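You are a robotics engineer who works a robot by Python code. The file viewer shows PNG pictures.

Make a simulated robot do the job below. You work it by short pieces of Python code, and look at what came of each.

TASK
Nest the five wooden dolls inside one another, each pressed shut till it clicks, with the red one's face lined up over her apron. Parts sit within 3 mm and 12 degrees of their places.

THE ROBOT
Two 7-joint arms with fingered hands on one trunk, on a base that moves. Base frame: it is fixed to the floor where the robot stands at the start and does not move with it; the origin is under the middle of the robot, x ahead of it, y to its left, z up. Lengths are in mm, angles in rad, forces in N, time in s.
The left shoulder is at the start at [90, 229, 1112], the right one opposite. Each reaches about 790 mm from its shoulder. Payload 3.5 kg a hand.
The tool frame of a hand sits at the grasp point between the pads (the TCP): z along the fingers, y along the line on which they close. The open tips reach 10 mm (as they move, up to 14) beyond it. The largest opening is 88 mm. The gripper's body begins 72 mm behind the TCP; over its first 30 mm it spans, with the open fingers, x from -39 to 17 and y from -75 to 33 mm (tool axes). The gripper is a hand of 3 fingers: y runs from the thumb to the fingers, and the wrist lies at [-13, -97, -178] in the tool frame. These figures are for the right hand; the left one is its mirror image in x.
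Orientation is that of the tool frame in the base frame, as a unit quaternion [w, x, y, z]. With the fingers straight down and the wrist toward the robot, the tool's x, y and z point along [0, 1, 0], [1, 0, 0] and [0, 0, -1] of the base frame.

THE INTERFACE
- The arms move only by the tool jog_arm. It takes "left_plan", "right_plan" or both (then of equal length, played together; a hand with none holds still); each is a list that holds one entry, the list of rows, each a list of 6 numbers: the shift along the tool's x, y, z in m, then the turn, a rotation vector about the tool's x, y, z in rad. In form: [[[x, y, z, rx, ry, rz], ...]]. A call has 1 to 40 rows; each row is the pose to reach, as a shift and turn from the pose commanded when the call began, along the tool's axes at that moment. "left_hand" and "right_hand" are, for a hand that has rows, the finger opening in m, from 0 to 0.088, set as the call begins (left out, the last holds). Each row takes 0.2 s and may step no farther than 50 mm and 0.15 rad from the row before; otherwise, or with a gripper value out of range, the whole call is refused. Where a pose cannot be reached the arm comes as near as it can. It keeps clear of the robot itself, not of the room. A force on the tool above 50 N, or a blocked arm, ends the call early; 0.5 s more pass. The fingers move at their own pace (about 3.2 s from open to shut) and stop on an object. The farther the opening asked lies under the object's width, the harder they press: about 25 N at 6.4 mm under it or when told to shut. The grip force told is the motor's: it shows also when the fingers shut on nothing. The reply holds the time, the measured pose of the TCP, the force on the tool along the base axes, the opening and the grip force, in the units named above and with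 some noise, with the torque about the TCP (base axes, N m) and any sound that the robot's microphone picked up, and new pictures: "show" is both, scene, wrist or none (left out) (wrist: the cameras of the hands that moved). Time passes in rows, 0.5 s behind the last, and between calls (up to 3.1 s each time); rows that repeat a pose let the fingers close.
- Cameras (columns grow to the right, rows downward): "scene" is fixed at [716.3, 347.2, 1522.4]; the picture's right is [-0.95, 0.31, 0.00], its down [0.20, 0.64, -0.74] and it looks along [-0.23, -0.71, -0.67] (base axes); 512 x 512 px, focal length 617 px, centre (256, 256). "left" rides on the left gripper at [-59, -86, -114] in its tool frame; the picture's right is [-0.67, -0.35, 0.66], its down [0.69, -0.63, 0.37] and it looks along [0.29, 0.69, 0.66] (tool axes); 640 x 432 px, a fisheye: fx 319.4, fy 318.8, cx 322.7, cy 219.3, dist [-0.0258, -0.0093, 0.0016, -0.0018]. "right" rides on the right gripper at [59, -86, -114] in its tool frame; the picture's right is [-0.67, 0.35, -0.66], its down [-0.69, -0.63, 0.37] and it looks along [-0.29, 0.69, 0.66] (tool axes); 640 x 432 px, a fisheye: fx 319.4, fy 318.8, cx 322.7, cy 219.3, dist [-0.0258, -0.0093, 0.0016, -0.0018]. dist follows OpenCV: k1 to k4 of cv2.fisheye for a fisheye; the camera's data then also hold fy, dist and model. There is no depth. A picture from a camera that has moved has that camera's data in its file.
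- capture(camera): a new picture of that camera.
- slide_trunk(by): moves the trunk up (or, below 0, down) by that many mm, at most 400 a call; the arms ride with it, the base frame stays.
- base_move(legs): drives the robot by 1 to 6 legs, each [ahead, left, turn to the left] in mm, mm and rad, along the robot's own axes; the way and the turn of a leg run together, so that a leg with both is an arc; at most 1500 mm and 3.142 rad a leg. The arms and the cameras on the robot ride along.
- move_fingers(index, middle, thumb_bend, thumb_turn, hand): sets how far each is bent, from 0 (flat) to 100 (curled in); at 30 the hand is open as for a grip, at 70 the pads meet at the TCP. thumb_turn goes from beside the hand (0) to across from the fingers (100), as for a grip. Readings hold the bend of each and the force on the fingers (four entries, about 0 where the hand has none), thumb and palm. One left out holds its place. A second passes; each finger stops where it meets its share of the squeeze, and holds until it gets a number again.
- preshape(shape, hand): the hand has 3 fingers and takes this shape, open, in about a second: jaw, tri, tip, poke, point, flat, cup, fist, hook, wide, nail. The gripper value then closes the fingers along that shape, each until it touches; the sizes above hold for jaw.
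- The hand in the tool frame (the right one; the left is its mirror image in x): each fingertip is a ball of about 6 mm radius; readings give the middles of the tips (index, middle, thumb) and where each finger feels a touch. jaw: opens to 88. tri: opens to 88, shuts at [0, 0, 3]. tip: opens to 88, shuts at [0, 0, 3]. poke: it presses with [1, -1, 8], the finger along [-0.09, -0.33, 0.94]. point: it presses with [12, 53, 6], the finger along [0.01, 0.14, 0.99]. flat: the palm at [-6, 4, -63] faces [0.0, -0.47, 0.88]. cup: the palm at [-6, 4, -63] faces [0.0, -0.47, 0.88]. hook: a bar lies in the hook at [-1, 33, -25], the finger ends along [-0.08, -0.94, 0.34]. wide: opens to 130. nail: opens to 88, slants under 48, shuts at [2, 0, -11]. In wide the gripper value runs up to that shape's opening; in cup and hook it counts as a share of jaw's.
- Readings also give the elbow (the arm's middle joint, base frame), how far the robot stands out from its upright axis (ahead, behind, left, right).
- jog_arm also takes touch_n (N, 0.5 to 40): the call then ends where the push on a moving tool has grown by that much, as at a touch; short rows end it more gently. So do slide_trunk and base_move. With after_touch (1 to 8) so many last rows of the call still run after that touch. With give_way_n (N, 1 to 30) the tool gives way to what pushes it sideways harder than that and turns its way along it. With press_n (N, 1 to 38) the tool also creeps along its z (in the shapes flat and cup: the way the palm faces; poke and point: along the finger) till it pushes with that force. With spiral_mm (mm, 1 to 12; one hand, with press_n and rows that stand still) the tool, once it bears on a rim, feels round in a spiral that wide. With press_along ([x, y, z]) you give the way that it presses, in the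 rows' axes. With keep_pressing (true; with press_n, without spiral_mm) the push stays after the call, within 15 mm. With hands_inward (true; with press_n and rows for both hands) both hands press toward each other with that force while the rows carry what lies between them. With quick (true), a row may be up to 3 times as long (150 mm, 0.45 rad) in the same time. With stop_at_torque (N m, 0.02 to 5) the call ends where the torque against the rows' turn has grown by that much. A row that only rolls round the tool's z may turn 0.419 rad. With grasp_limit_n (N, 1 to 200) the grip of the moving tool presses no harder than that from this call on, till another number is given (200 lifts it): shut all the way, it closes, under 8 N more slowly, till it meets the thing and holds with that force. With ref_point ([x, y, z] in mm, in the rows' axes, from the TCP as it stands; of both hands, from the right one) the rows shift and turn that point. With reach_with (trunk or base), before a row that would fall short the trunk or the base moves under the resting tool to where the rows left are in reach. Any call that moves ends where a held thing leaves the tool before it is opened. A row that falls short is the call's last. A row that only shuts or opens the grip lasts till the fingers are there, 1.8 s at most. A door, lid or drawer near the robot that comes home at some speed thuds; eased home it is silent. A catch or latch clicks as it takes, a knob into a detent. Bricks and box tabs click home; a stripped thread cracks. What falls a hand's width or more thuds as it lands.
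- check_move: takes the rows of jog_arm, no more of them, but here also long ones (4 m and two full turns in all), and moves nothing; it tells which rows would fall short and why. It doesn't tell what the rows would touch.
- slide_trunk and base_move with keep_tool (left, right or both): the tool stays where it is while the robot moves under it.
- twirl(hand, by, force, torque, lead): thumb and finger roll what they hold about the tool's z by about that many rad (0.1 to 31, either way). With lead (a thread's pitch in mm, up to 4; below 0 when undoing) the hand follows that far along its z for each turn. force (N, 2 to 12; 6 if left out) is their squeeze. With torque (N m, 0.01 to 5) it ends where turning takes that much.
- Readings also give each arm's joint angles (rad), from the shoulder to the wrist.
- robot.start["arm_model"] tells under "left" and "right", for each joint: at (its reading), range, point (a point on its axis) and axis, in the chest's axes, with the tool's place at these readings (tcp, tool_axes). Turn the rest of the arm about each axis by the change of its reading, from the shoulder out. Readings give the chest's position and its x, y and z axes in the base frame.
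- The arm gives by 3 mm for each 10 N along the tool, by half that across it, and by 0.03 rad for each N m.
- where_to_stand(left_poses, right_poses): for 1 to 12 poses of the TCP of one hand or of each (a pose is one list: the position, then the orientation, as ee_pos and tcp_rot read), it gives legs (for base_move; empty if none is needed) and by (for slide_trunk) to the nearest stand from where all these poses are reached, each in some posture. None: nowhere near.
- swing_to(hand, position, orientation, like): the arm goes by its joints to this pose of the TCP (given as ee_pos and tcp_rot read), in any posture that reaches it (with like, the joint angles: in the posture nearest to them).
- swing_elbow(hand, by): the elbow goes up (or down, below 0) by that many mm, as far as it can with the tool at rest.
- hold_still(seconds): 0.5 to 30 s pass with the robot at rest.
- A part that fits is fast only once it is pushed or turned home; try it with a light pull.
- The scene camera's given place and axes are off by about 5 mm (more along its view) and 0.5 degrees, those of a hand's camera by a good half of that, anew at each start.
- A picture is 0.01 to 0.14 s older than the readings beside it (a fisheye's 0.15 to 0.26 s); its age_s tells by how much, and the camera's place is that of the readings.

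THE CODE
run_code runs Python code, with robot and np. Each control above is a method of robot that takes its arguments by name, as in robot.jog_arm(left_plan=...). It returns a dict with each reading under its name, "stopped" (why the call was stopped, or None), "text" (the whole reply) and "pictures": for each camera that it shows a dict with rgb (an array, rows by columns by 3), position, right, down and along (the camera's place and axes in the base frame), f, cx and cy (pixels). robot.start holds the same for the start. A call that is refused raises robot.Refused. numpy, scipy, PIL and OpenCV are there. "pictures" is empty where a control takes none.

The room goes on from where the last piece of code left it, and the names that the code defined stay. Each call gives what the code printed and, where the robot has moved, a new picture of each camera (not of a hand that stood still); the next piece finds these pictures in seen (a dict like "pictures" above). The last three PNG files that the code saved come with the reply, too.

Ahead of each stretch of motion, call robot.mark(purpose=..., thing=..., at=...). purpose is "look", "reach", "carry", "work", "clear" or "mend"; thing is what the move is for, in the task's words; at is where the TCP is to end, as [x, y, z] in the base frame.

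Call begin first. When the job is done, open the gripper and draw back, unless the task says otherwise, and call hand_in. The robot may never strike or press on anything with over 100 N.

Request:
begin()

```text
The code runs in /workdir/runs/start0.
time: 0.0
left_ee_pos: [401.6, -60.7, 1232.3]
left_tcp_rot: [-0.001, 0.707, 0.707, -0.002]
left_wrist_force: [-0.4, -0.2, -0.1]
left_moment: [0.03, -0.02, 0.0]
left_opening: 87.8
left_gripper_force: 0.0
left_shape: jaw
left_bend: [30.0, 30.0, 30.0, 97.0]
left_finger forces: [0.0, 0.0, 0.0, 0.0, 0.0, 0.0]
left_fingertips: [[-4.7, 49.6, 1.8], [9.1, 49.7, 2.9], [-0.2, -49.8, 1.0]]
left_joint angles: [2.752, 0.695, -1.496, 1.559, 2.532, -1.918, 2.059]
left_elbow: [256.9, 236.1, 1363.1]
right_ee_pos: [319.4, -460.9, 1080.4]
right_tcp_rot: [-0.001, 0.706, 0.708, 0.001]
right_wrist_force: [0.7, -0.2, -0.1]
right_moment: [0.0, 0.01, 0.0]
right_opening: 87.5
right_gripper_force: 0.1
right_shape: jaw
right_bend: [30.0, 30.0, 30.0, 97.0]
right_finger forces: [0.0, 0.1, 0.0, 0.0, 0.1, 0.0]
right_fingertips: [[4.8, 49.0, 2.2], [-9.3, 50.0, 2.6], [1.0, -50.1, 0.9]]
right_joint angles: [-0.805, 1.382, 1.602, 2.15, 2.314, -1.759, 0.845]
right_elbow: [-20.1, -527.6, 1110.8]
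trunk travel left (down, up): [-166.0, 288.0]
robot x, y, heading: [-3.0, 2.1, 0.001]
stands out: [465.0, 232.0, 299.0, 597.0]
chest position: [38.0, -2.2, 1085.8]
chest axes: [[0.9756, 0.0004, -0.2197], [0.0, 1.0, 0.0018], [0.2197, -0.0018, 0.9756]]
at 0 s; pictures: scene, right, left
```

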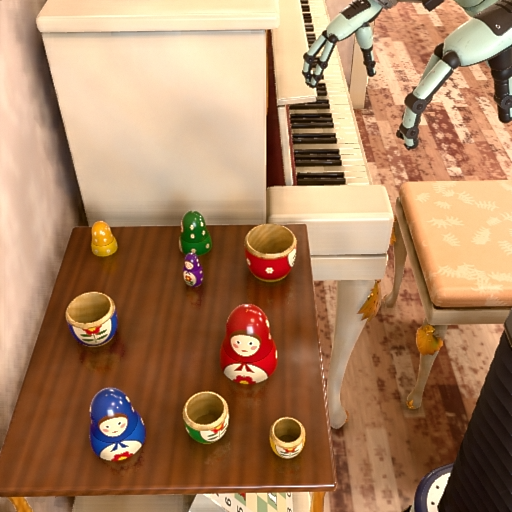

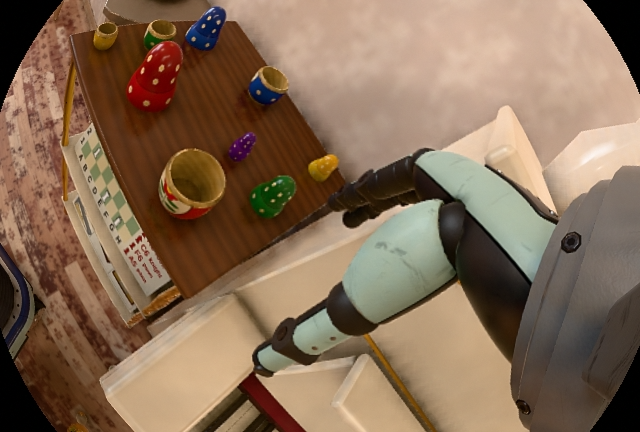

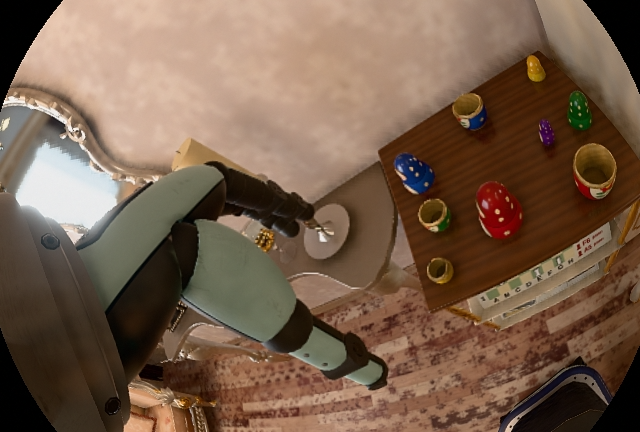

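```python
import numpy as np, cv2, json
from PIL import Image
st=robot.start
print(st.keys())
for k,p in st['pictures'].items():
    print(k,{a:(b if a!='rgb' else b.shape) for a,b in p.items()})
print(json.dumps(st['arm_model'],default=lambda o:np.array(o).tolist()))
P0=st['pictures']
def save(img,name,box=None,s=3):
    im=Image.fromarray(np.asarray(img).astype(np.uint8))
    if box: im=im.crop(box)
    im=im.resize((int(im.width*s),int(im.height*s)),Image.LANCZOS)
    im.save(name)
save(P0['scene']['rgb'],'a.png',(40,190,340,490),4)
save(P0['right']['rgb'],'b.png',(70,0,360,240),4)
save(P0['left']['rgb'],'c.png',(370,40,640,300),4)
import os; print(os.getcwd())
```

```text
dict_keys(['stopped', 'text', 'time', 'left_ee_pos', 'left_tcp_rot', 'left_wrist_force', 'left_moment', 'left_opening', 'left_gripper_force', 'left_shape', 'left_bend', 'left_finger forces', 'left_fingertips', 'left_joint angles', 'left_elbow', 'right_ee_pos', 'right_tcp_rot', 'right_wrist_force', 'right_moment', 'right_opening', 'right_gripper_force', 'right_shape', 'right_bend', 'right_finger forces', 'right_fingertips', 'right_joint angles', 'right_elbow', 'trunk travel left (down, up)', 'robot x, y, heading', 'stands out', 'chest position', 'chest axes', 'pictures', 'arm_model'])
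scene {'position': array([ 716.3,  347.2, 1522.4]), 'right': array([-0.9521,  0.3059,  0.    ]), 'down': array([ 0.2047,  0.6371, -0.7431]), 'along': array([-0.2273, -0.7074, -0.6692]), 'f': 617.4, 'cx': 256.0, 'cy': 256.0, 'age_s': 0.035, 'rgb': (512, 512, 3)}
right {'position': array([ 233.7, -403.4, 1192.3]), 'right': array([ 0.349 , -0.6712,  0.654 ]), 'down': array([-0.6294, -0.685 , -0.3671]), 'along': array([ 0.6943, -0.2835, -0.6615]), 'f': 319.4, 'cx': 322.7, 'cy': 219.3, 'fy': 318.8, 'dist': array([-0.0258, -0.0093,  0.0016, -0.0018]), 'model': 'fisheye', 'age_s': 0.178, 'rgb': (432, 640, 3)}
left {'position': array([ 316.2, -118.6, 1346.5]), 'right': array([-0.3494, -0.6682, -0.6568]), 'down': array([-0.6298,  0.6865, -0.3634]), 'along': array([ 0.6937,  0.2867, -0.6607]), 'f': 319.4, 'cx': 322.7, 'cy': 219.3, 'fy': 318.8, 'dist': array([-0.0258, -0.0093,  0.0016, -0.0018]), 'model': 'fisheye', 'age_s': 0.18, 'rgb': (432, 640, 3)}
{"left": {"at": [2.75238, 0.69412, -1.49662, 1.5584, 2.5323, -1.91881, 2.05931], "range": [[-1.15192, 2.96706], [-0.40143, 2.56563], [-2.56563, 2.56563], [0.03491, 2.51327], [-2.86234, 2.86234], [-2.86234, 2.86234], [-3.00197, 3.00197]], "point": [[37.5, 175.0, 0.5], [45.0, 231.1, 37.0], [76.5, 241.6, 121.1], [152.1, 237.3, 319.9], [169.5, 150.4, 356.5], [185.2, -42.3, 377.2], [227.2, -42.4, 341.7]], "axis": [[0.0003, -0.9559, -0.2938], [-0.926, -0.1111, 0.3607], [-0.3484, -0.1159, -0.9301], [0.9342, 0.0377, -0.3547], [-0.0804, 0.991, -0.1067], [-0.8758, 0.4054, -0.2619], [-0.7633, 0.0019, 0.646]], "slides": [false, false, false, false, false, false, false], "tcp": [318.9, -55.4, 225.2], "tool_axes": [[-0.0001, 1.0, -0.0031], [0.9753, 0.0008, 0.2209], [0.2209, -0.003, -0.9753]]}, "right": {"at": [-0.80425, 1.38195, 1.60291, 2.14937,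 2.31413, -1.75947, 0.84526], "range": [[-1.15192, 2.96706], [-0.40143, 2.56563], [-2.56563, 2.56563], [0.03491, 2.51327], [-2.86234, 2.86234], [-2.86234, 2.86234], [-3.00197, 3.00197]], "point": [[37.4, -171.0, 1.1], [23.0, -236.6, 7.0], [-7.6, -321.5, 2.6], [-61.3, -527.1, 13.7], [4.0, -526.8, 84.1], [139.5, -469.1, 211.0], [181.5, -469.2, 175.4]], "axis": [[-0.001, -0.9548, 0.2972], [-0.6951, 0.2144, 0.6862], [-0.3385, -0.9397, -0.0493], [-0.7151, 0.2228, 0.6626], [0.6971, 0.2966, 0.6527], [0.8003, -0.5743, 0.1724], [0.763, -0.0017, -0.6464]], "slides": [false, false, false, false, false, false, false], "tcp": [273.2, -456.8, 58.8], "tool_axes": [[0.0002, 1.0, -0.0024], [0.9754, 0.0003, 0.2204], [0.2204, -0.0024, -0.9754]]}}
/workdir/runs/start0
at 0 s; pictures: a.png, b.png, c.png
```

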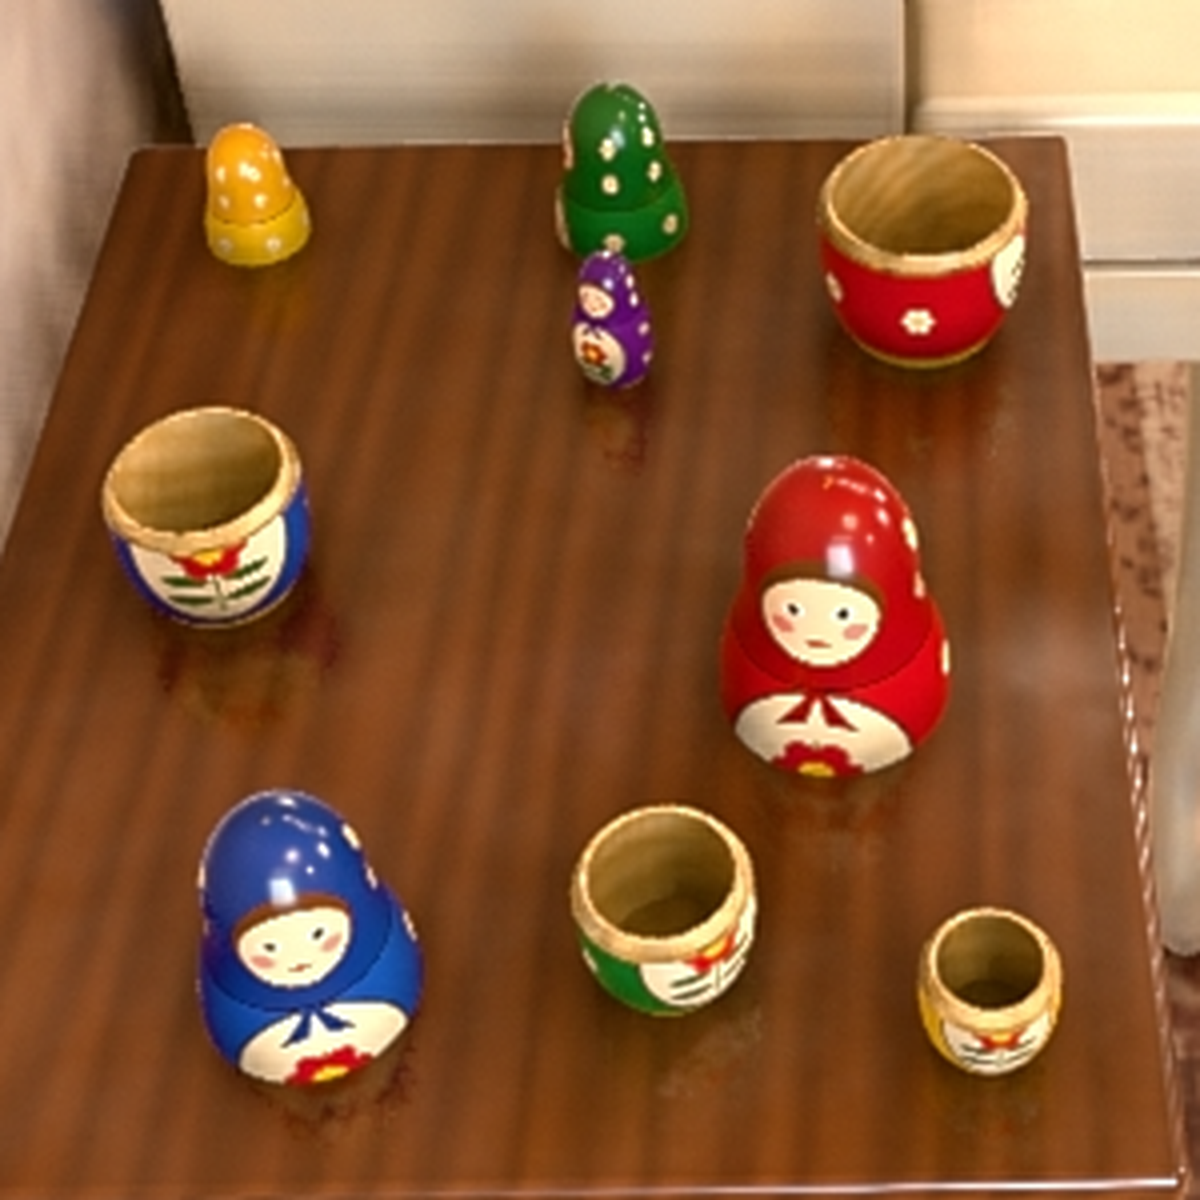

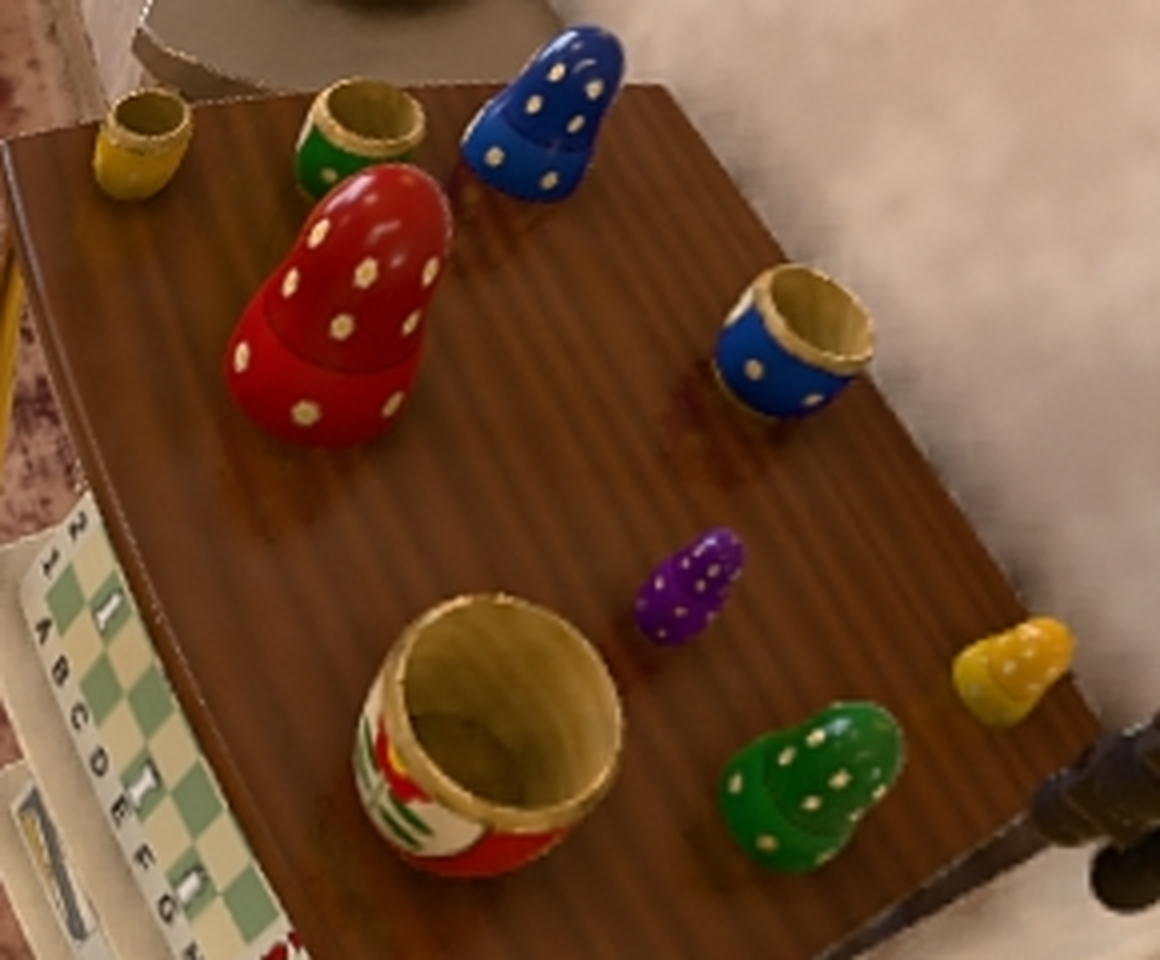

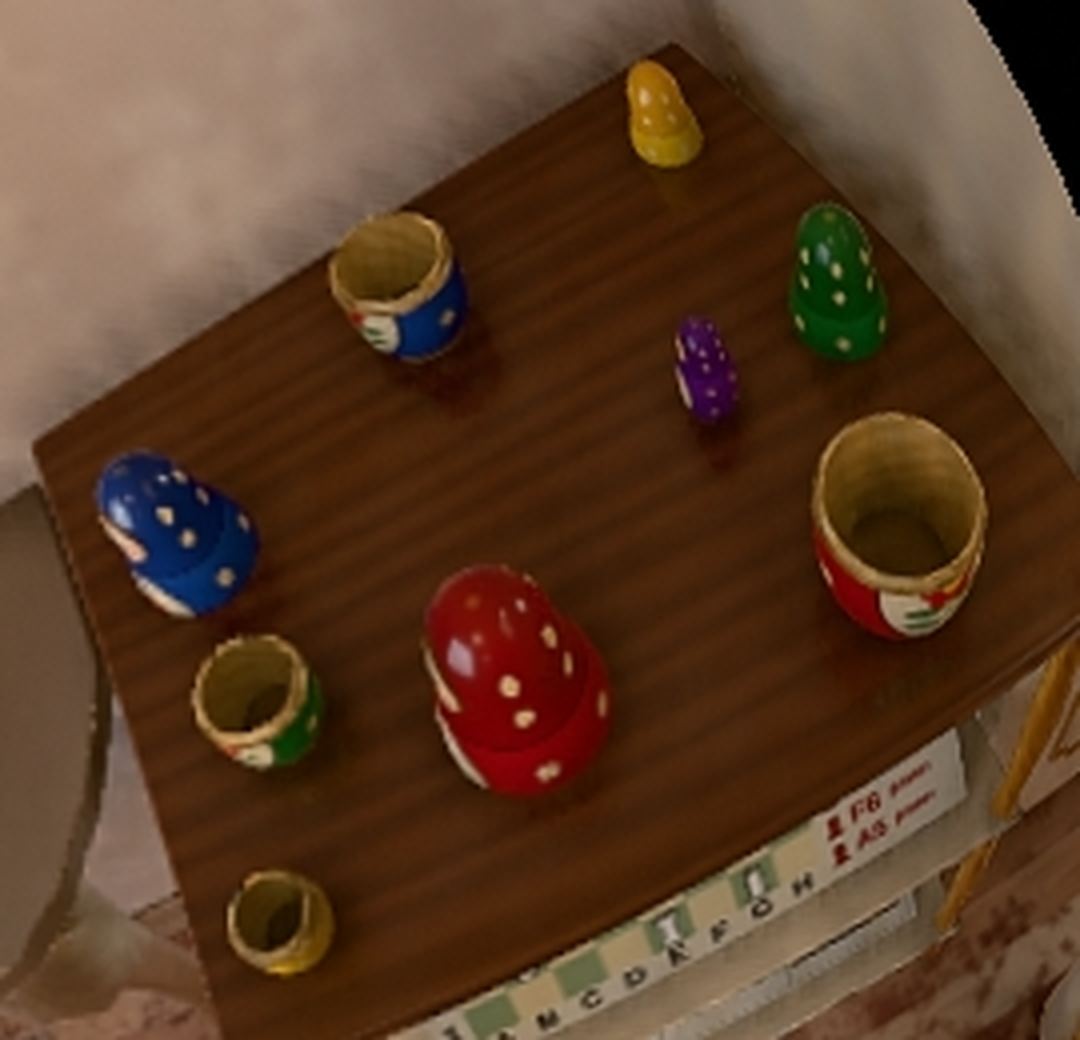

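```python
from scipy.optimize import least_squares
from scipy.spatial.transform import Rotation as Rot
def camR(c): 
    R=np.array([c['right'],c['down'],c['along']],float)
    U,_,Vt=np.linalg.svd(R); return U@Vt
def proj(c,P):
    P=np.atleast_2d(P).astype(float)
    q=(P-c['position'])@camR(c).T
    if c.get('model')=='fisheye':
        r=np.hypot(q[:,0],q[:,1]); th=np.arctan2(r,q[:,2]); k=c['dist']
        td=th*(1+k[0]*th**2+k[1]*th**4+k[2]*th**6+k[3]*th**8)
        s=td/np.maximum(r,1e-9)
        return np.c_[c['f']*q[:,0]*s+c['cx'],c['fy']*q[:,1]*s+c['cy']]
    return np.c_[c['f']*q[:,0]/q[:,2]+c['cx'],c['f']*q[:,1]/q[:,2]+c['cy']]
def ray(c,u,v):
    if c.get('model')=='fisheye':
        x=(u-c['cx'])/c['f']; y=(v-c['cy'])/c['fy']; td=np.hypot(x,y); th=td; k=c['dist']
        for _ in range(20): th=td/(1+k[0]*th**2+k[1]*th**4+k[2]*th**6+k[3]*th**8)
        d=np.array([x/td*np.sin(th),y/td*np.sin(th),np.cos(th)])
    else:
        d=np.array([(u-c['cx'])/c['f'],(v-c['cy'])/c['f'],1.]); d/=np.linalg.norm(d)
    return camR(c).T@d
def tri(obs):
    A=np.zeros((3,3));b=np.zeros(3)
    for c,u,v in obs:
        d=ray(c,u,v);M=np.eye(3)-np.outer(d,d);A+=M;b+=M@c['position']
    X=np.linalg.solve(A,b)
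    return X,[np.round(proj(c,X)[0]-[u,v],1) for c,u,v in obs]
def onz(c,u,v,z):
    d=ray(c,u,v); return c['position']+d*(z-c['position'][2])/d[2]
S,Rr,L=P0['scene'],P0['right'],P0['left']
s=lambda x,y:(S,40+x/4,190+y/4); r=lambda x,y:(Rr,70+x/4,y/4); l=lambda x,y:(L,370+x/4,40+y/4)
pts={'redcup':[s(921,203),r(503,712),l(900,502)],
'bluecup':[s(203,480),r(813,320),l(391,262)],
'greencup':[s(663,880),r(369,118),l(252,689)],
'yelcup':[s(990,968),r(149,119),l(273,913)],
'cornerFarR':[s(132,150),r(1108,725),l(672,42)],
'cornerNearL':[s(1180,1182),r(5,140),(L,431,311)],
'cornerFarL':[r(665,84),l(33,445)],
'purpTop':[s(606,262),r(727,540),l(697,325)],
'redTop':[s(828,483),r(405,178),l(472,603)],
}
for k,o in pts.items(): X,e=tri(o); print(k,X.round(1),e)
```

```text
redcup [ 462.9 -365.5  870.1] [array([0.2, 2.1]), array([-1.9, -1.5]), array([ 1.6, -3. ])]
bluecup [ 757.6 -315.7  857.4] [array([-0. ,  0.8]), array([-0.4, -0.4]), array([ 0.5, -0.8])]
greencup [ 640.8 -104.9  848.7] [array([-1.8,  0.5]), array([-1.3, -1. ]), array([ 1.5, -0.6])]
yelcup [551.9 -47.8 841. ] [array([-3. ,  0.6]), array([-1.7, -1.4]), array([ 2. , -0.3])]
cornerFarR [ 763.3 -574.4  812.2] [array([2.4, 0.9]), array([-0. ,  1.7]), array([-2.3, -1.6])]
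cornerNearL [513.4  16.8 802.9] [array([-4.4, -0.3]), array([-2.2, -0.7]), array([1.1, 0.1])]
cornerFarL [ 920.8 -106.6  799.9] [array([-0.7,  0.2]), array([-0.2, -0.7])]
purpTop [ 591.2 -374.   868.3] [array([0.3, 1.1]), array([-0.9, -0.4]), array([ 0.4, -1.6])]
redTop [ 556.1 -194.6  912.5] [array([-0.9,  1.3]), array([-1.4, -1.4]), array([ 1.7, -1.6])]
at 0 s; pictures: none, as the robot has not moved
```

```python
def cap(name,n=4):
    ims=[];c=None
    for i in range(n):
        r_=robot.capture(camera=name); c=dict(r_['pictures'][name]); ims.append(c['rgb'].astype(float))
    c['rgb']=np.mean(ims,0); return c
S=cap('scene',6);Rr=cap('right',6);L=cap('left',6)
r_=robot.capture(camera='scene');print(r_['text'])
for c in (S,Rr,L): print(c['position'],c['along'])
save(S['rgb'],'a.png',(170,200,310,400),6)
save(S['rgb'],'b.png',(60,370,320,470),6)
save(Rr['rgb'],'c.png',(110,30,350,230),6)
```

```text
taken
[ 716.3  347.2 1522.4] [-0.2273 -0.7074 -0.6692]
[ 233.7 -403.4 1192.3] [ 0.6943 -0.2835 -0.6615]
[ 316.2 -118.6 1346.5] [ 0.6937  0.2867 -0.6607]
at 0 s; pictures: a.png, b.png, c.png
```

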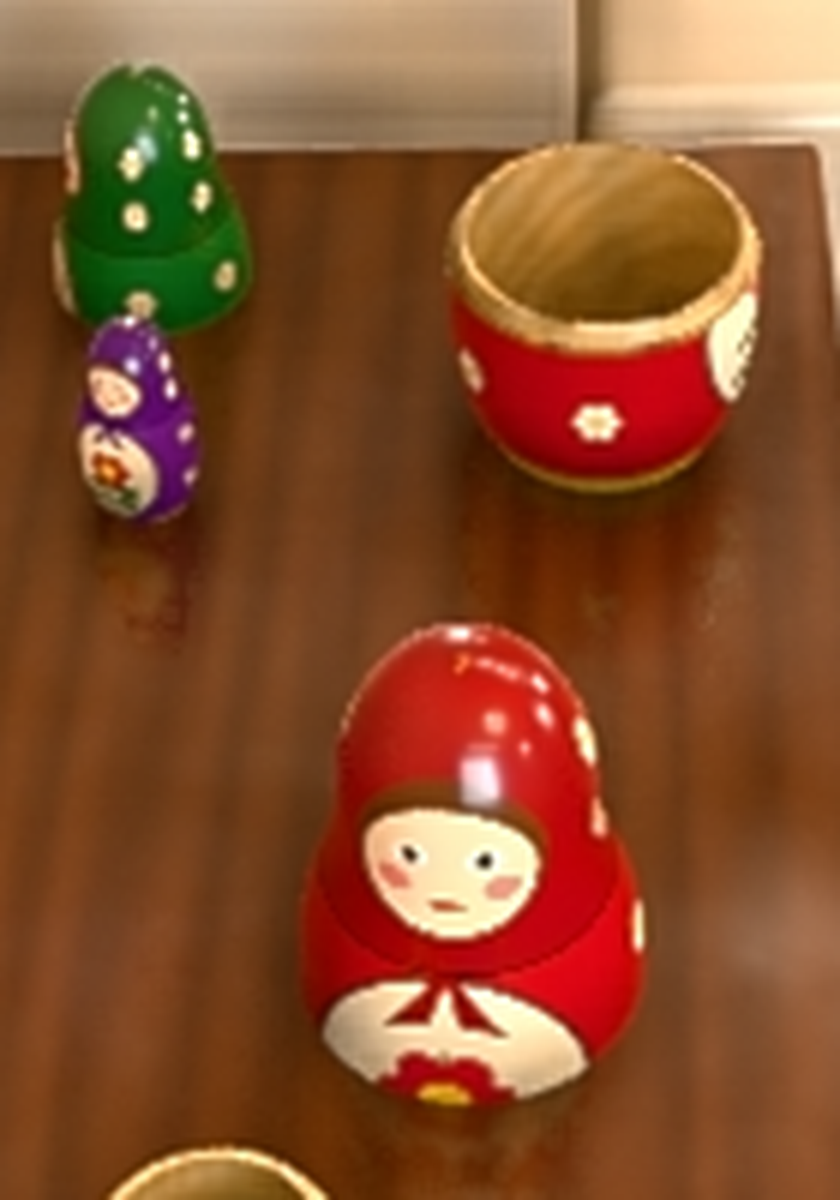

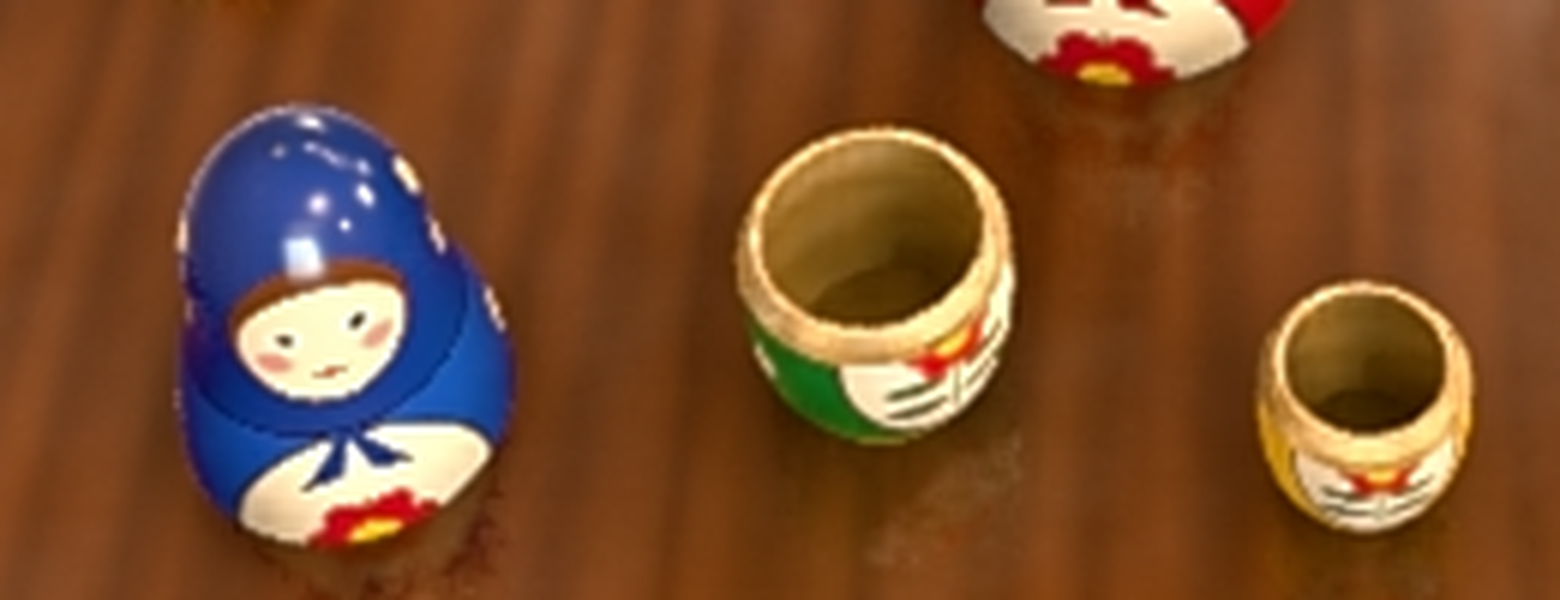

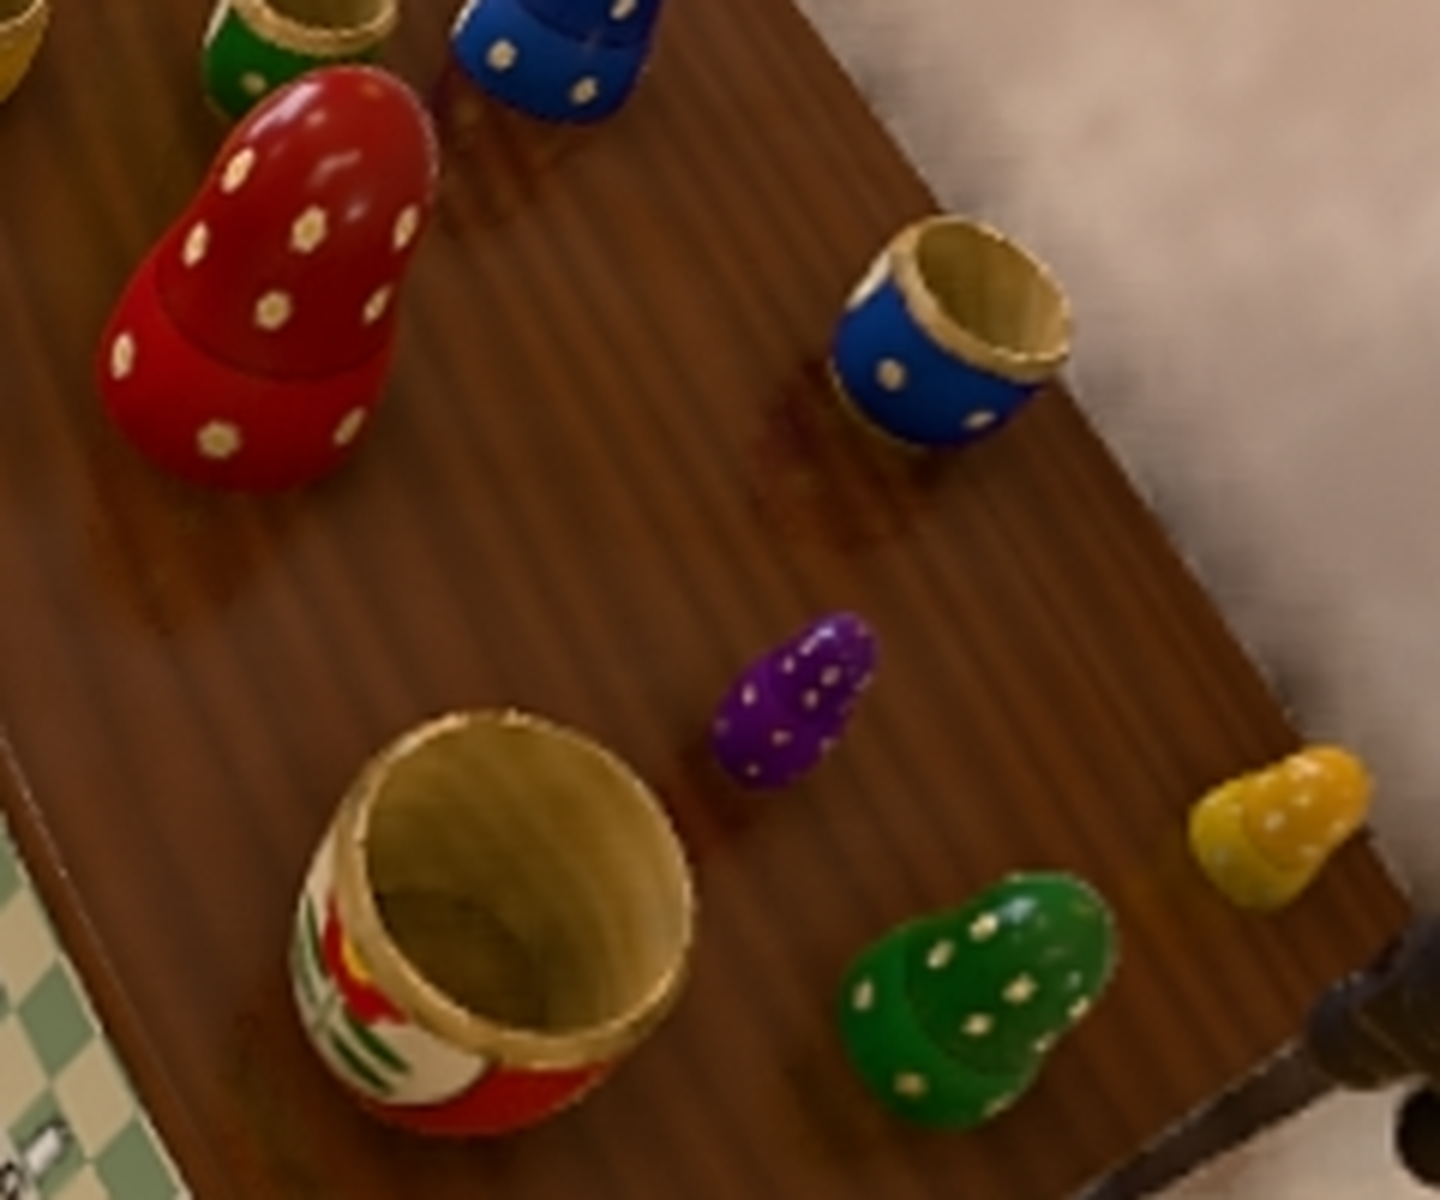

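```python
from scipy.interpolate import PchipInterpolator, CubicSpline
from scipy.ndimage import map_coordinates, gaussian_filter1d
def adj(c,d):
    # d: rotvec (cam axes, rad), shift (cam axes, mm)
    R=camR(c); c2=dict(c); c2['position']=c['position']+R.T@d[3:6]
    R2=Rot.from_rotvec(d[:3]).as_matrix().T@R
    c2['right'],c2['down'],c2['along']=R2; return c2
names=list(pts)
def ckey(c): 
    return 0 if c.get('model')!='fisheye' else (1 if c['position'][1]<-300 else 2)
def res(x):
    D=x[:18].reshape(3,6);X=x[18:].reshape(-1,3);o=[]
    for i,k in enumerate(names):
        for c,u,v in pts[k]: o+=list((proj(adj(c,D[ckey(c)]),X[i])[0]-[u,v])/(0.5 if 'cup' in k else 1.0))
    sg=np.array([[.006]*3+[4,4,7],[.004]*3+[2.5]*3,[.004]*3+[2.5]*3])
    o+=list((D/sg).ravel())
    o+=[(X[4,2]-X[5,2])/.5,(X[4,2]-X[6,2])/.5]
    return np.array(o)
x0=np.r_[np.zeros(18),np.ravel([tri(pts[k])[0] for k in names])]
f=least_squares(res,x0);D0=f.x[:18].reshape(3,6);print(D0.round(4),f.cost)
for k,X in zip(names,f.x[18:].reshape(-1,3)):print(k,X.round(1))
```

```text
[[-1.0200e-02 -2.6000e-03  7.2000e-03 -3.0672e+00  2.1774e+00  5.1993e+00]
 [-1.9000e-03 -5.2000e-03  3.6000e-03 -5.8980e-01  6.2660e-01 -2.4841e+00]
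 [-4.4000e-03 -1.9000e-03 -4.4000e-03 -1.8540e-01 -1.0077e+00  6.6530e-01]] 14.981954194728562
redcup [ 468.4 -365.2  858.6]
bluecup [ 764.4 -313.4  850.4]
greencup [ 646.5 -100.5  842.8]
yelcup [556.9 -43.  834.9]
cornerFarR [ 774.1 -578.1  798.1]
cornerNearL [517.9  22.6 798. ]
cornerFarL [ 922.4 -103.2  798.1]
purpTop [ 598.1 -373.   858.9]
redTop [ 561.8 -191.   905.7]
at 0 s; pictures: none, as the robot has not moved
```

```python
TK=np.array([0,.15,.3,.45,.6,.72])
def prof_top(R,H,sh):
    # sh: 5 radii ratios for TK[1:], then two dome ratios
    t=np.r_[TK,.84,.94,1.]; rr=np.r_[1,sh,0]**2
    tt=np.r_[np.linspace(0,.9,46),1-.1*np.linspace(1,0,13)[1:]**2]
    return R*np.sqrt(np.maximum(CubicSpline(t,rr)(tt),0)),H*tt
def prof_cup(R,H,sh,lip=(2.,6.)):
    tt=np.linspace(0,1,20); r=R*CubicSpline([0,.33,.66,1],np.r_[sh,1])(tt)
    return np.r_[r,R-lip[0],R-lip[0]],np.r_[H*tt,H+.01,H+lip[1]]
def prof_full(R,Hc,Ht,shc,sht):
    a,b=prof_cup(R,Hc,shc);c,d=prof_top(R,Ht,sht)
    return np.r_[a[:-3],c],np.r_[b[:-3],d+Hc]
def rays(c,uv):
    uv=np.atleast_2d(uv).astype(float)
    if c.get('model')=='fisheye':
        x=(uv[:,0]-c['cx'])/c['f']; y=(uv[:,1]-c['cy'])/c['fy']; td=np.hypot(x,y)+1e-12; th=td.copy(); k=c['dist']
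        for _ in range(8): th=td/(1+k[0]*th**2+k[1]*th**4+k[2]*th**6+k[3]*th**8)
        d=np.c_[x/td*np.sin(th),y/td*np.sin(th),np.cos(th)]
    else:
        d=np.c_[(uv[:,0]-c['cx'])/c['f'],(uv[:,1]-c['cy'])/c['f'],np.ones(len(uv))]; d/=np.linalg.norm(d,axis=1)[:,None]
    return d@camR(c)
def sildist(c,uv,base,pr,Rm=None):
    # signed distance (px-like) of rays from outline of a turned body
    d=rays(c,uv); o=c['position']-np.asarray(base,float)
    if Rm is not None: d=d@Rm;o=o@Rm
    r,z=pr
    t=(z[None,:]-o[2])/d[:,2:3]
    px=o[0]+t*d[:,0:1];py=o[1]+t*d[:,1:2];rho=np.hypot(px,py)+1e-9
    nd=(px*d[:,0:1]+py*d[:,1:2])/rho
    e=(rho-r[None,:])/np.sqrt(1+(nd/d[:,2:3])**2)
    return e.min(1)*c['f']/np.linalg.norm(o-[0,0,z.mean()])
def outline(c,base,pr,n=70,Rm=None,ss=6):
    r,z=pr;a=np.linspace(0,2*np.pi,48,endpoint=False)
    Q=np.stack([r[:,None]*np.cos(a),r[:,None]*np.sin(a),z[:,None]+0*a],-1).reshape(-1,3)
    if Rm is not None: Q=Q@Rm.T
    uv=proj(c,Q+base).reshape(len(r),-1,2);lo=uv.reshape(-1,2).min(0)-2;hi=uv.reshape(-1,2).max(0)+2
    m=np.zeros((int((hi[1]-lo[1])*ss),int((hi[0]-lo[0])*ss)),np.uint8)
    for i in range(len(r)-1):
        cv2.fillConvexPoly(m,cv2.convexHull(np.round((uv[i:i+2].reshape(-1,2)-lo)*ss).astype(np.int32)),1)
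    ct=max(cv2.findContours(m,cv2.RETR_EXTERNAL,cv2.CHAIN_APPROX_NONE)[0],key=len)[:,0].astype(float)
    ct=gaussian_filter1d(ct,4,axis=0,mode='wrap');tg=np.roll(ct,-3,0)-np.roll(ct,3,0);nr=np.c_[tg[:,1],-tg[:,0]];nr/=np.linalg.norm(nr,axis=1)[:,None]
    if ((ct-ct.mean(0))*nr).sum()<0:nr=-nr
    i=np.linspace(0,len(ct),n,endpoint=False).astype(int);return ct[i]/ss+lo,nr[i]
def feat(c):
    if 'ft' not in c:
        I=np.asarray(c['rgb'],float); c['ft']=np.sqrt(I+4)*12
    return c['ft']
def edges(c,p,nr,w=3,thr=8):
    F=feat(c);sv=np.arange(-w-1,w+1.01,.2);q=p[:,None]+sv[None,:,None]*nr[:,None]
    V=np.stack([map_coordinates(F[...,k],[q[...,1]-.5,q[...,0]-.5],order=1,mode='nearest') for k in range(3)],-1)
    G=gaussian_filter1d(V,2.5,axis=1,order=1)*5
    Gm=G.mean(-1,keepdims=True); g=np.sqrt(((G-Gm)**2).sum(-1)*3+Gm[...,0]**2*1.5)
    gw=g*np.exp(-.5*(sv/w)**2);gw[:,abs(sv)>w]=0
    j=gw.argmax(1);ok=(g[np.arange(len(j)),j]>thr)&(abs(sv[j])<w-.15)
    return (p+sv[j][:,None]*nr)[ok]
CA=[S,Rr,L];zt=798.
Cs=[adj(c,d) for c,d in zip(CA,D0)]
g=lambda o:tri([(Cs[ckey(c)],u,v) for c,u,v in o])[0]
print(g([s(275,815),r(595,35),l(125,480)]),g([s(606,95),r(880,722),l(828,215)]),g([s(238,130),r(1060,630),l(645,68)]))
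b_,g_,y_=g([s(275,815),r(595,35),l(125,480)]),g([s(606,95),r(880,722),l(828,215)]),g([s(238,130),r(1060,630),l(645,68)])
xy={'rc':[468.4,-365.2],'bc':[764.4,-313.4],'gc':[646.5,-100.5],'yc':[556.9,-43],'rt':[561.8,-191],'bt':b_[:2],'gt':g_[:2],'yt':y_[:2],'p':[598.1,-373]}
ON=list(xy)
x=np.r_[D0.ravel(),zt,np.ravel([xy[k] for k in ON]),[41,35,29,22,15],[55,46,39,31,22],[108,90,75,56,40],[.72,.87,.97],[.97,.9,.78,.69,.66,.55,.36],[2.5,6]]
def unpack(x):
    D=x[:18].reshape(3,6);zt=x[18];XY=x[19:37].reshape(9,2);R=x[37:42];Hc=x[42:47];Ht=x[47:52];shc=x[52:55];sht=x[55:62];lip=x[62:64]
    O={}
    for i,k in enumerate(ON):
        j='rbgyp'.index(k[0])
        pr=prof_full(R[j],Hc[j],Ht[j],shc,sht) if k=='p' else prof_cup(R[j],Hc[j],shc,lip) if k[1]=='c' else prof_top(R[j],Ht[j],sht)
        O[k]=(np.r_[XY[i],zt],pr)
    return D,O
SG=np.array([[.006]*3+[4,4,7],[.004]*3+[2.5]*3,[.004]*3+[2.5]*3])
for it,w in enumerate([4,3,2,2]):
    D,O=unpack(x);E=[]
    for ci in range(3):
        feat(CA[ci]);c=adj(CA[ci],D[ci])
        for k in ON:
            p,nr=outline(c,*O[k],n=50);E.append((ci,k,edges(c,p,nr,w)))
    def res(x):
        D,O=unpack(x);Cs=[adj(CA[i],D[i]) for i in range(3)]
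        return np.r_[np.concatenate([sildist(Cs[ci],e,*O[k]) for ci,k,e in E])/.6,(D/SG).ravel(),(x[46]/x[51]-x[42]/x[47])*50]
    f=least_squares(res,x,loss='soft_l1',x_scale='jac',max_nfev=8);x=f.x;print(f.cost,np.median(abs(f.fun))*.6)
def show(x):
    print(x[:18].reshape(3,6).round(4));print('zt',x[18]);print(dict(zip(ON,x[19:37].reshape(9,2).round(1).tolist())))
    print('R',x[37:42].round(1),'Hc',x[42:47].round(1),'Ht',x[47:52].round(1),x[52:].round(3))
np.set_printoptions(suppress=True);show(x)
def overlay(c,objs,name,box,s=4,extra=None):
    im=np.array(Image.fromarray(np.asarray(c['rgb']).astype(np.uint8)).crop(box).resize((int((box[2]-box[0])*s),int((box[3]-box[1])*s)),Image.LANCZOS))
    for o in objs:
        p,_=outline(c,o[0],o[1],n=90,Rm=o[2] if len(o)>2 else None)
        for q in (p-box[:2])*s: cv2.circle(im,tuple(int(v) for v in q),1,(0,255,255),-1)
    if extra is not None:
        for q in (proj(c,extra)-box[:2])*s: cv2.circle(im,tuple(int(v) for v in q),1,(255,0,255),-1)
    Image.fromarray(im).save(name)
D,O=unpack(x)
overlay(adj(S,D[0]),O.values(),'a.png',(40,190,340,490));overlay(adj(Rr,D[1]),O.values(),'b.png',(70,0,360,240));overlay(adj(L,D[2]),O.values(),'c.png',(370,40,640,300))
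```

```text
[ 756.33883324 -127.03248256  888.83346357] [ 575.20709554 -463.27171933  869.56882337] [ 725.54358296 -506.29781325  854.77892121]
869.0822620344939 0.4084948993545993
557.9742511300909 0.3201949266936733
340.81163187839593 0.24737382622714205
320.16648452066164 0.22958157024714032
[[-0.0022  0.0044  0.0025 -3.714   3.3827  8.1449]
 [ 0.0035 -0.0103  0.0055 -0.4954  0.4498 -4.0668]
 [-0.007   0.0021 -0.0066 -0.1697 -1.0428  0.2898]]
zt 806.7539195007156
{'rc': [462.5, -361.5], 'bc': [755.5, -310.1], 'gc': [639.8, -99.5], 'yc': [550.4, -43.8], 'rt': [555.4, -191.3], 'bt': [751.5, -126.2], 'gt': [567.4, -460.6], 'yt': [717.5, -502.0], 'p': [591.2, -370.3]}
R [40.3 34.6 28.  22.2 15.2] Hc [61.7 49.8 41.5 30.  23.1] Ht [102.1  87.8  71.2  52.8  39.3] [0.588 0.937 0.993 0.974 0.883 0.759 0.711 0.683 0.598 0.435 0.67  4.363]
at 0 s; pictures: a.png, b.png, c.png
```

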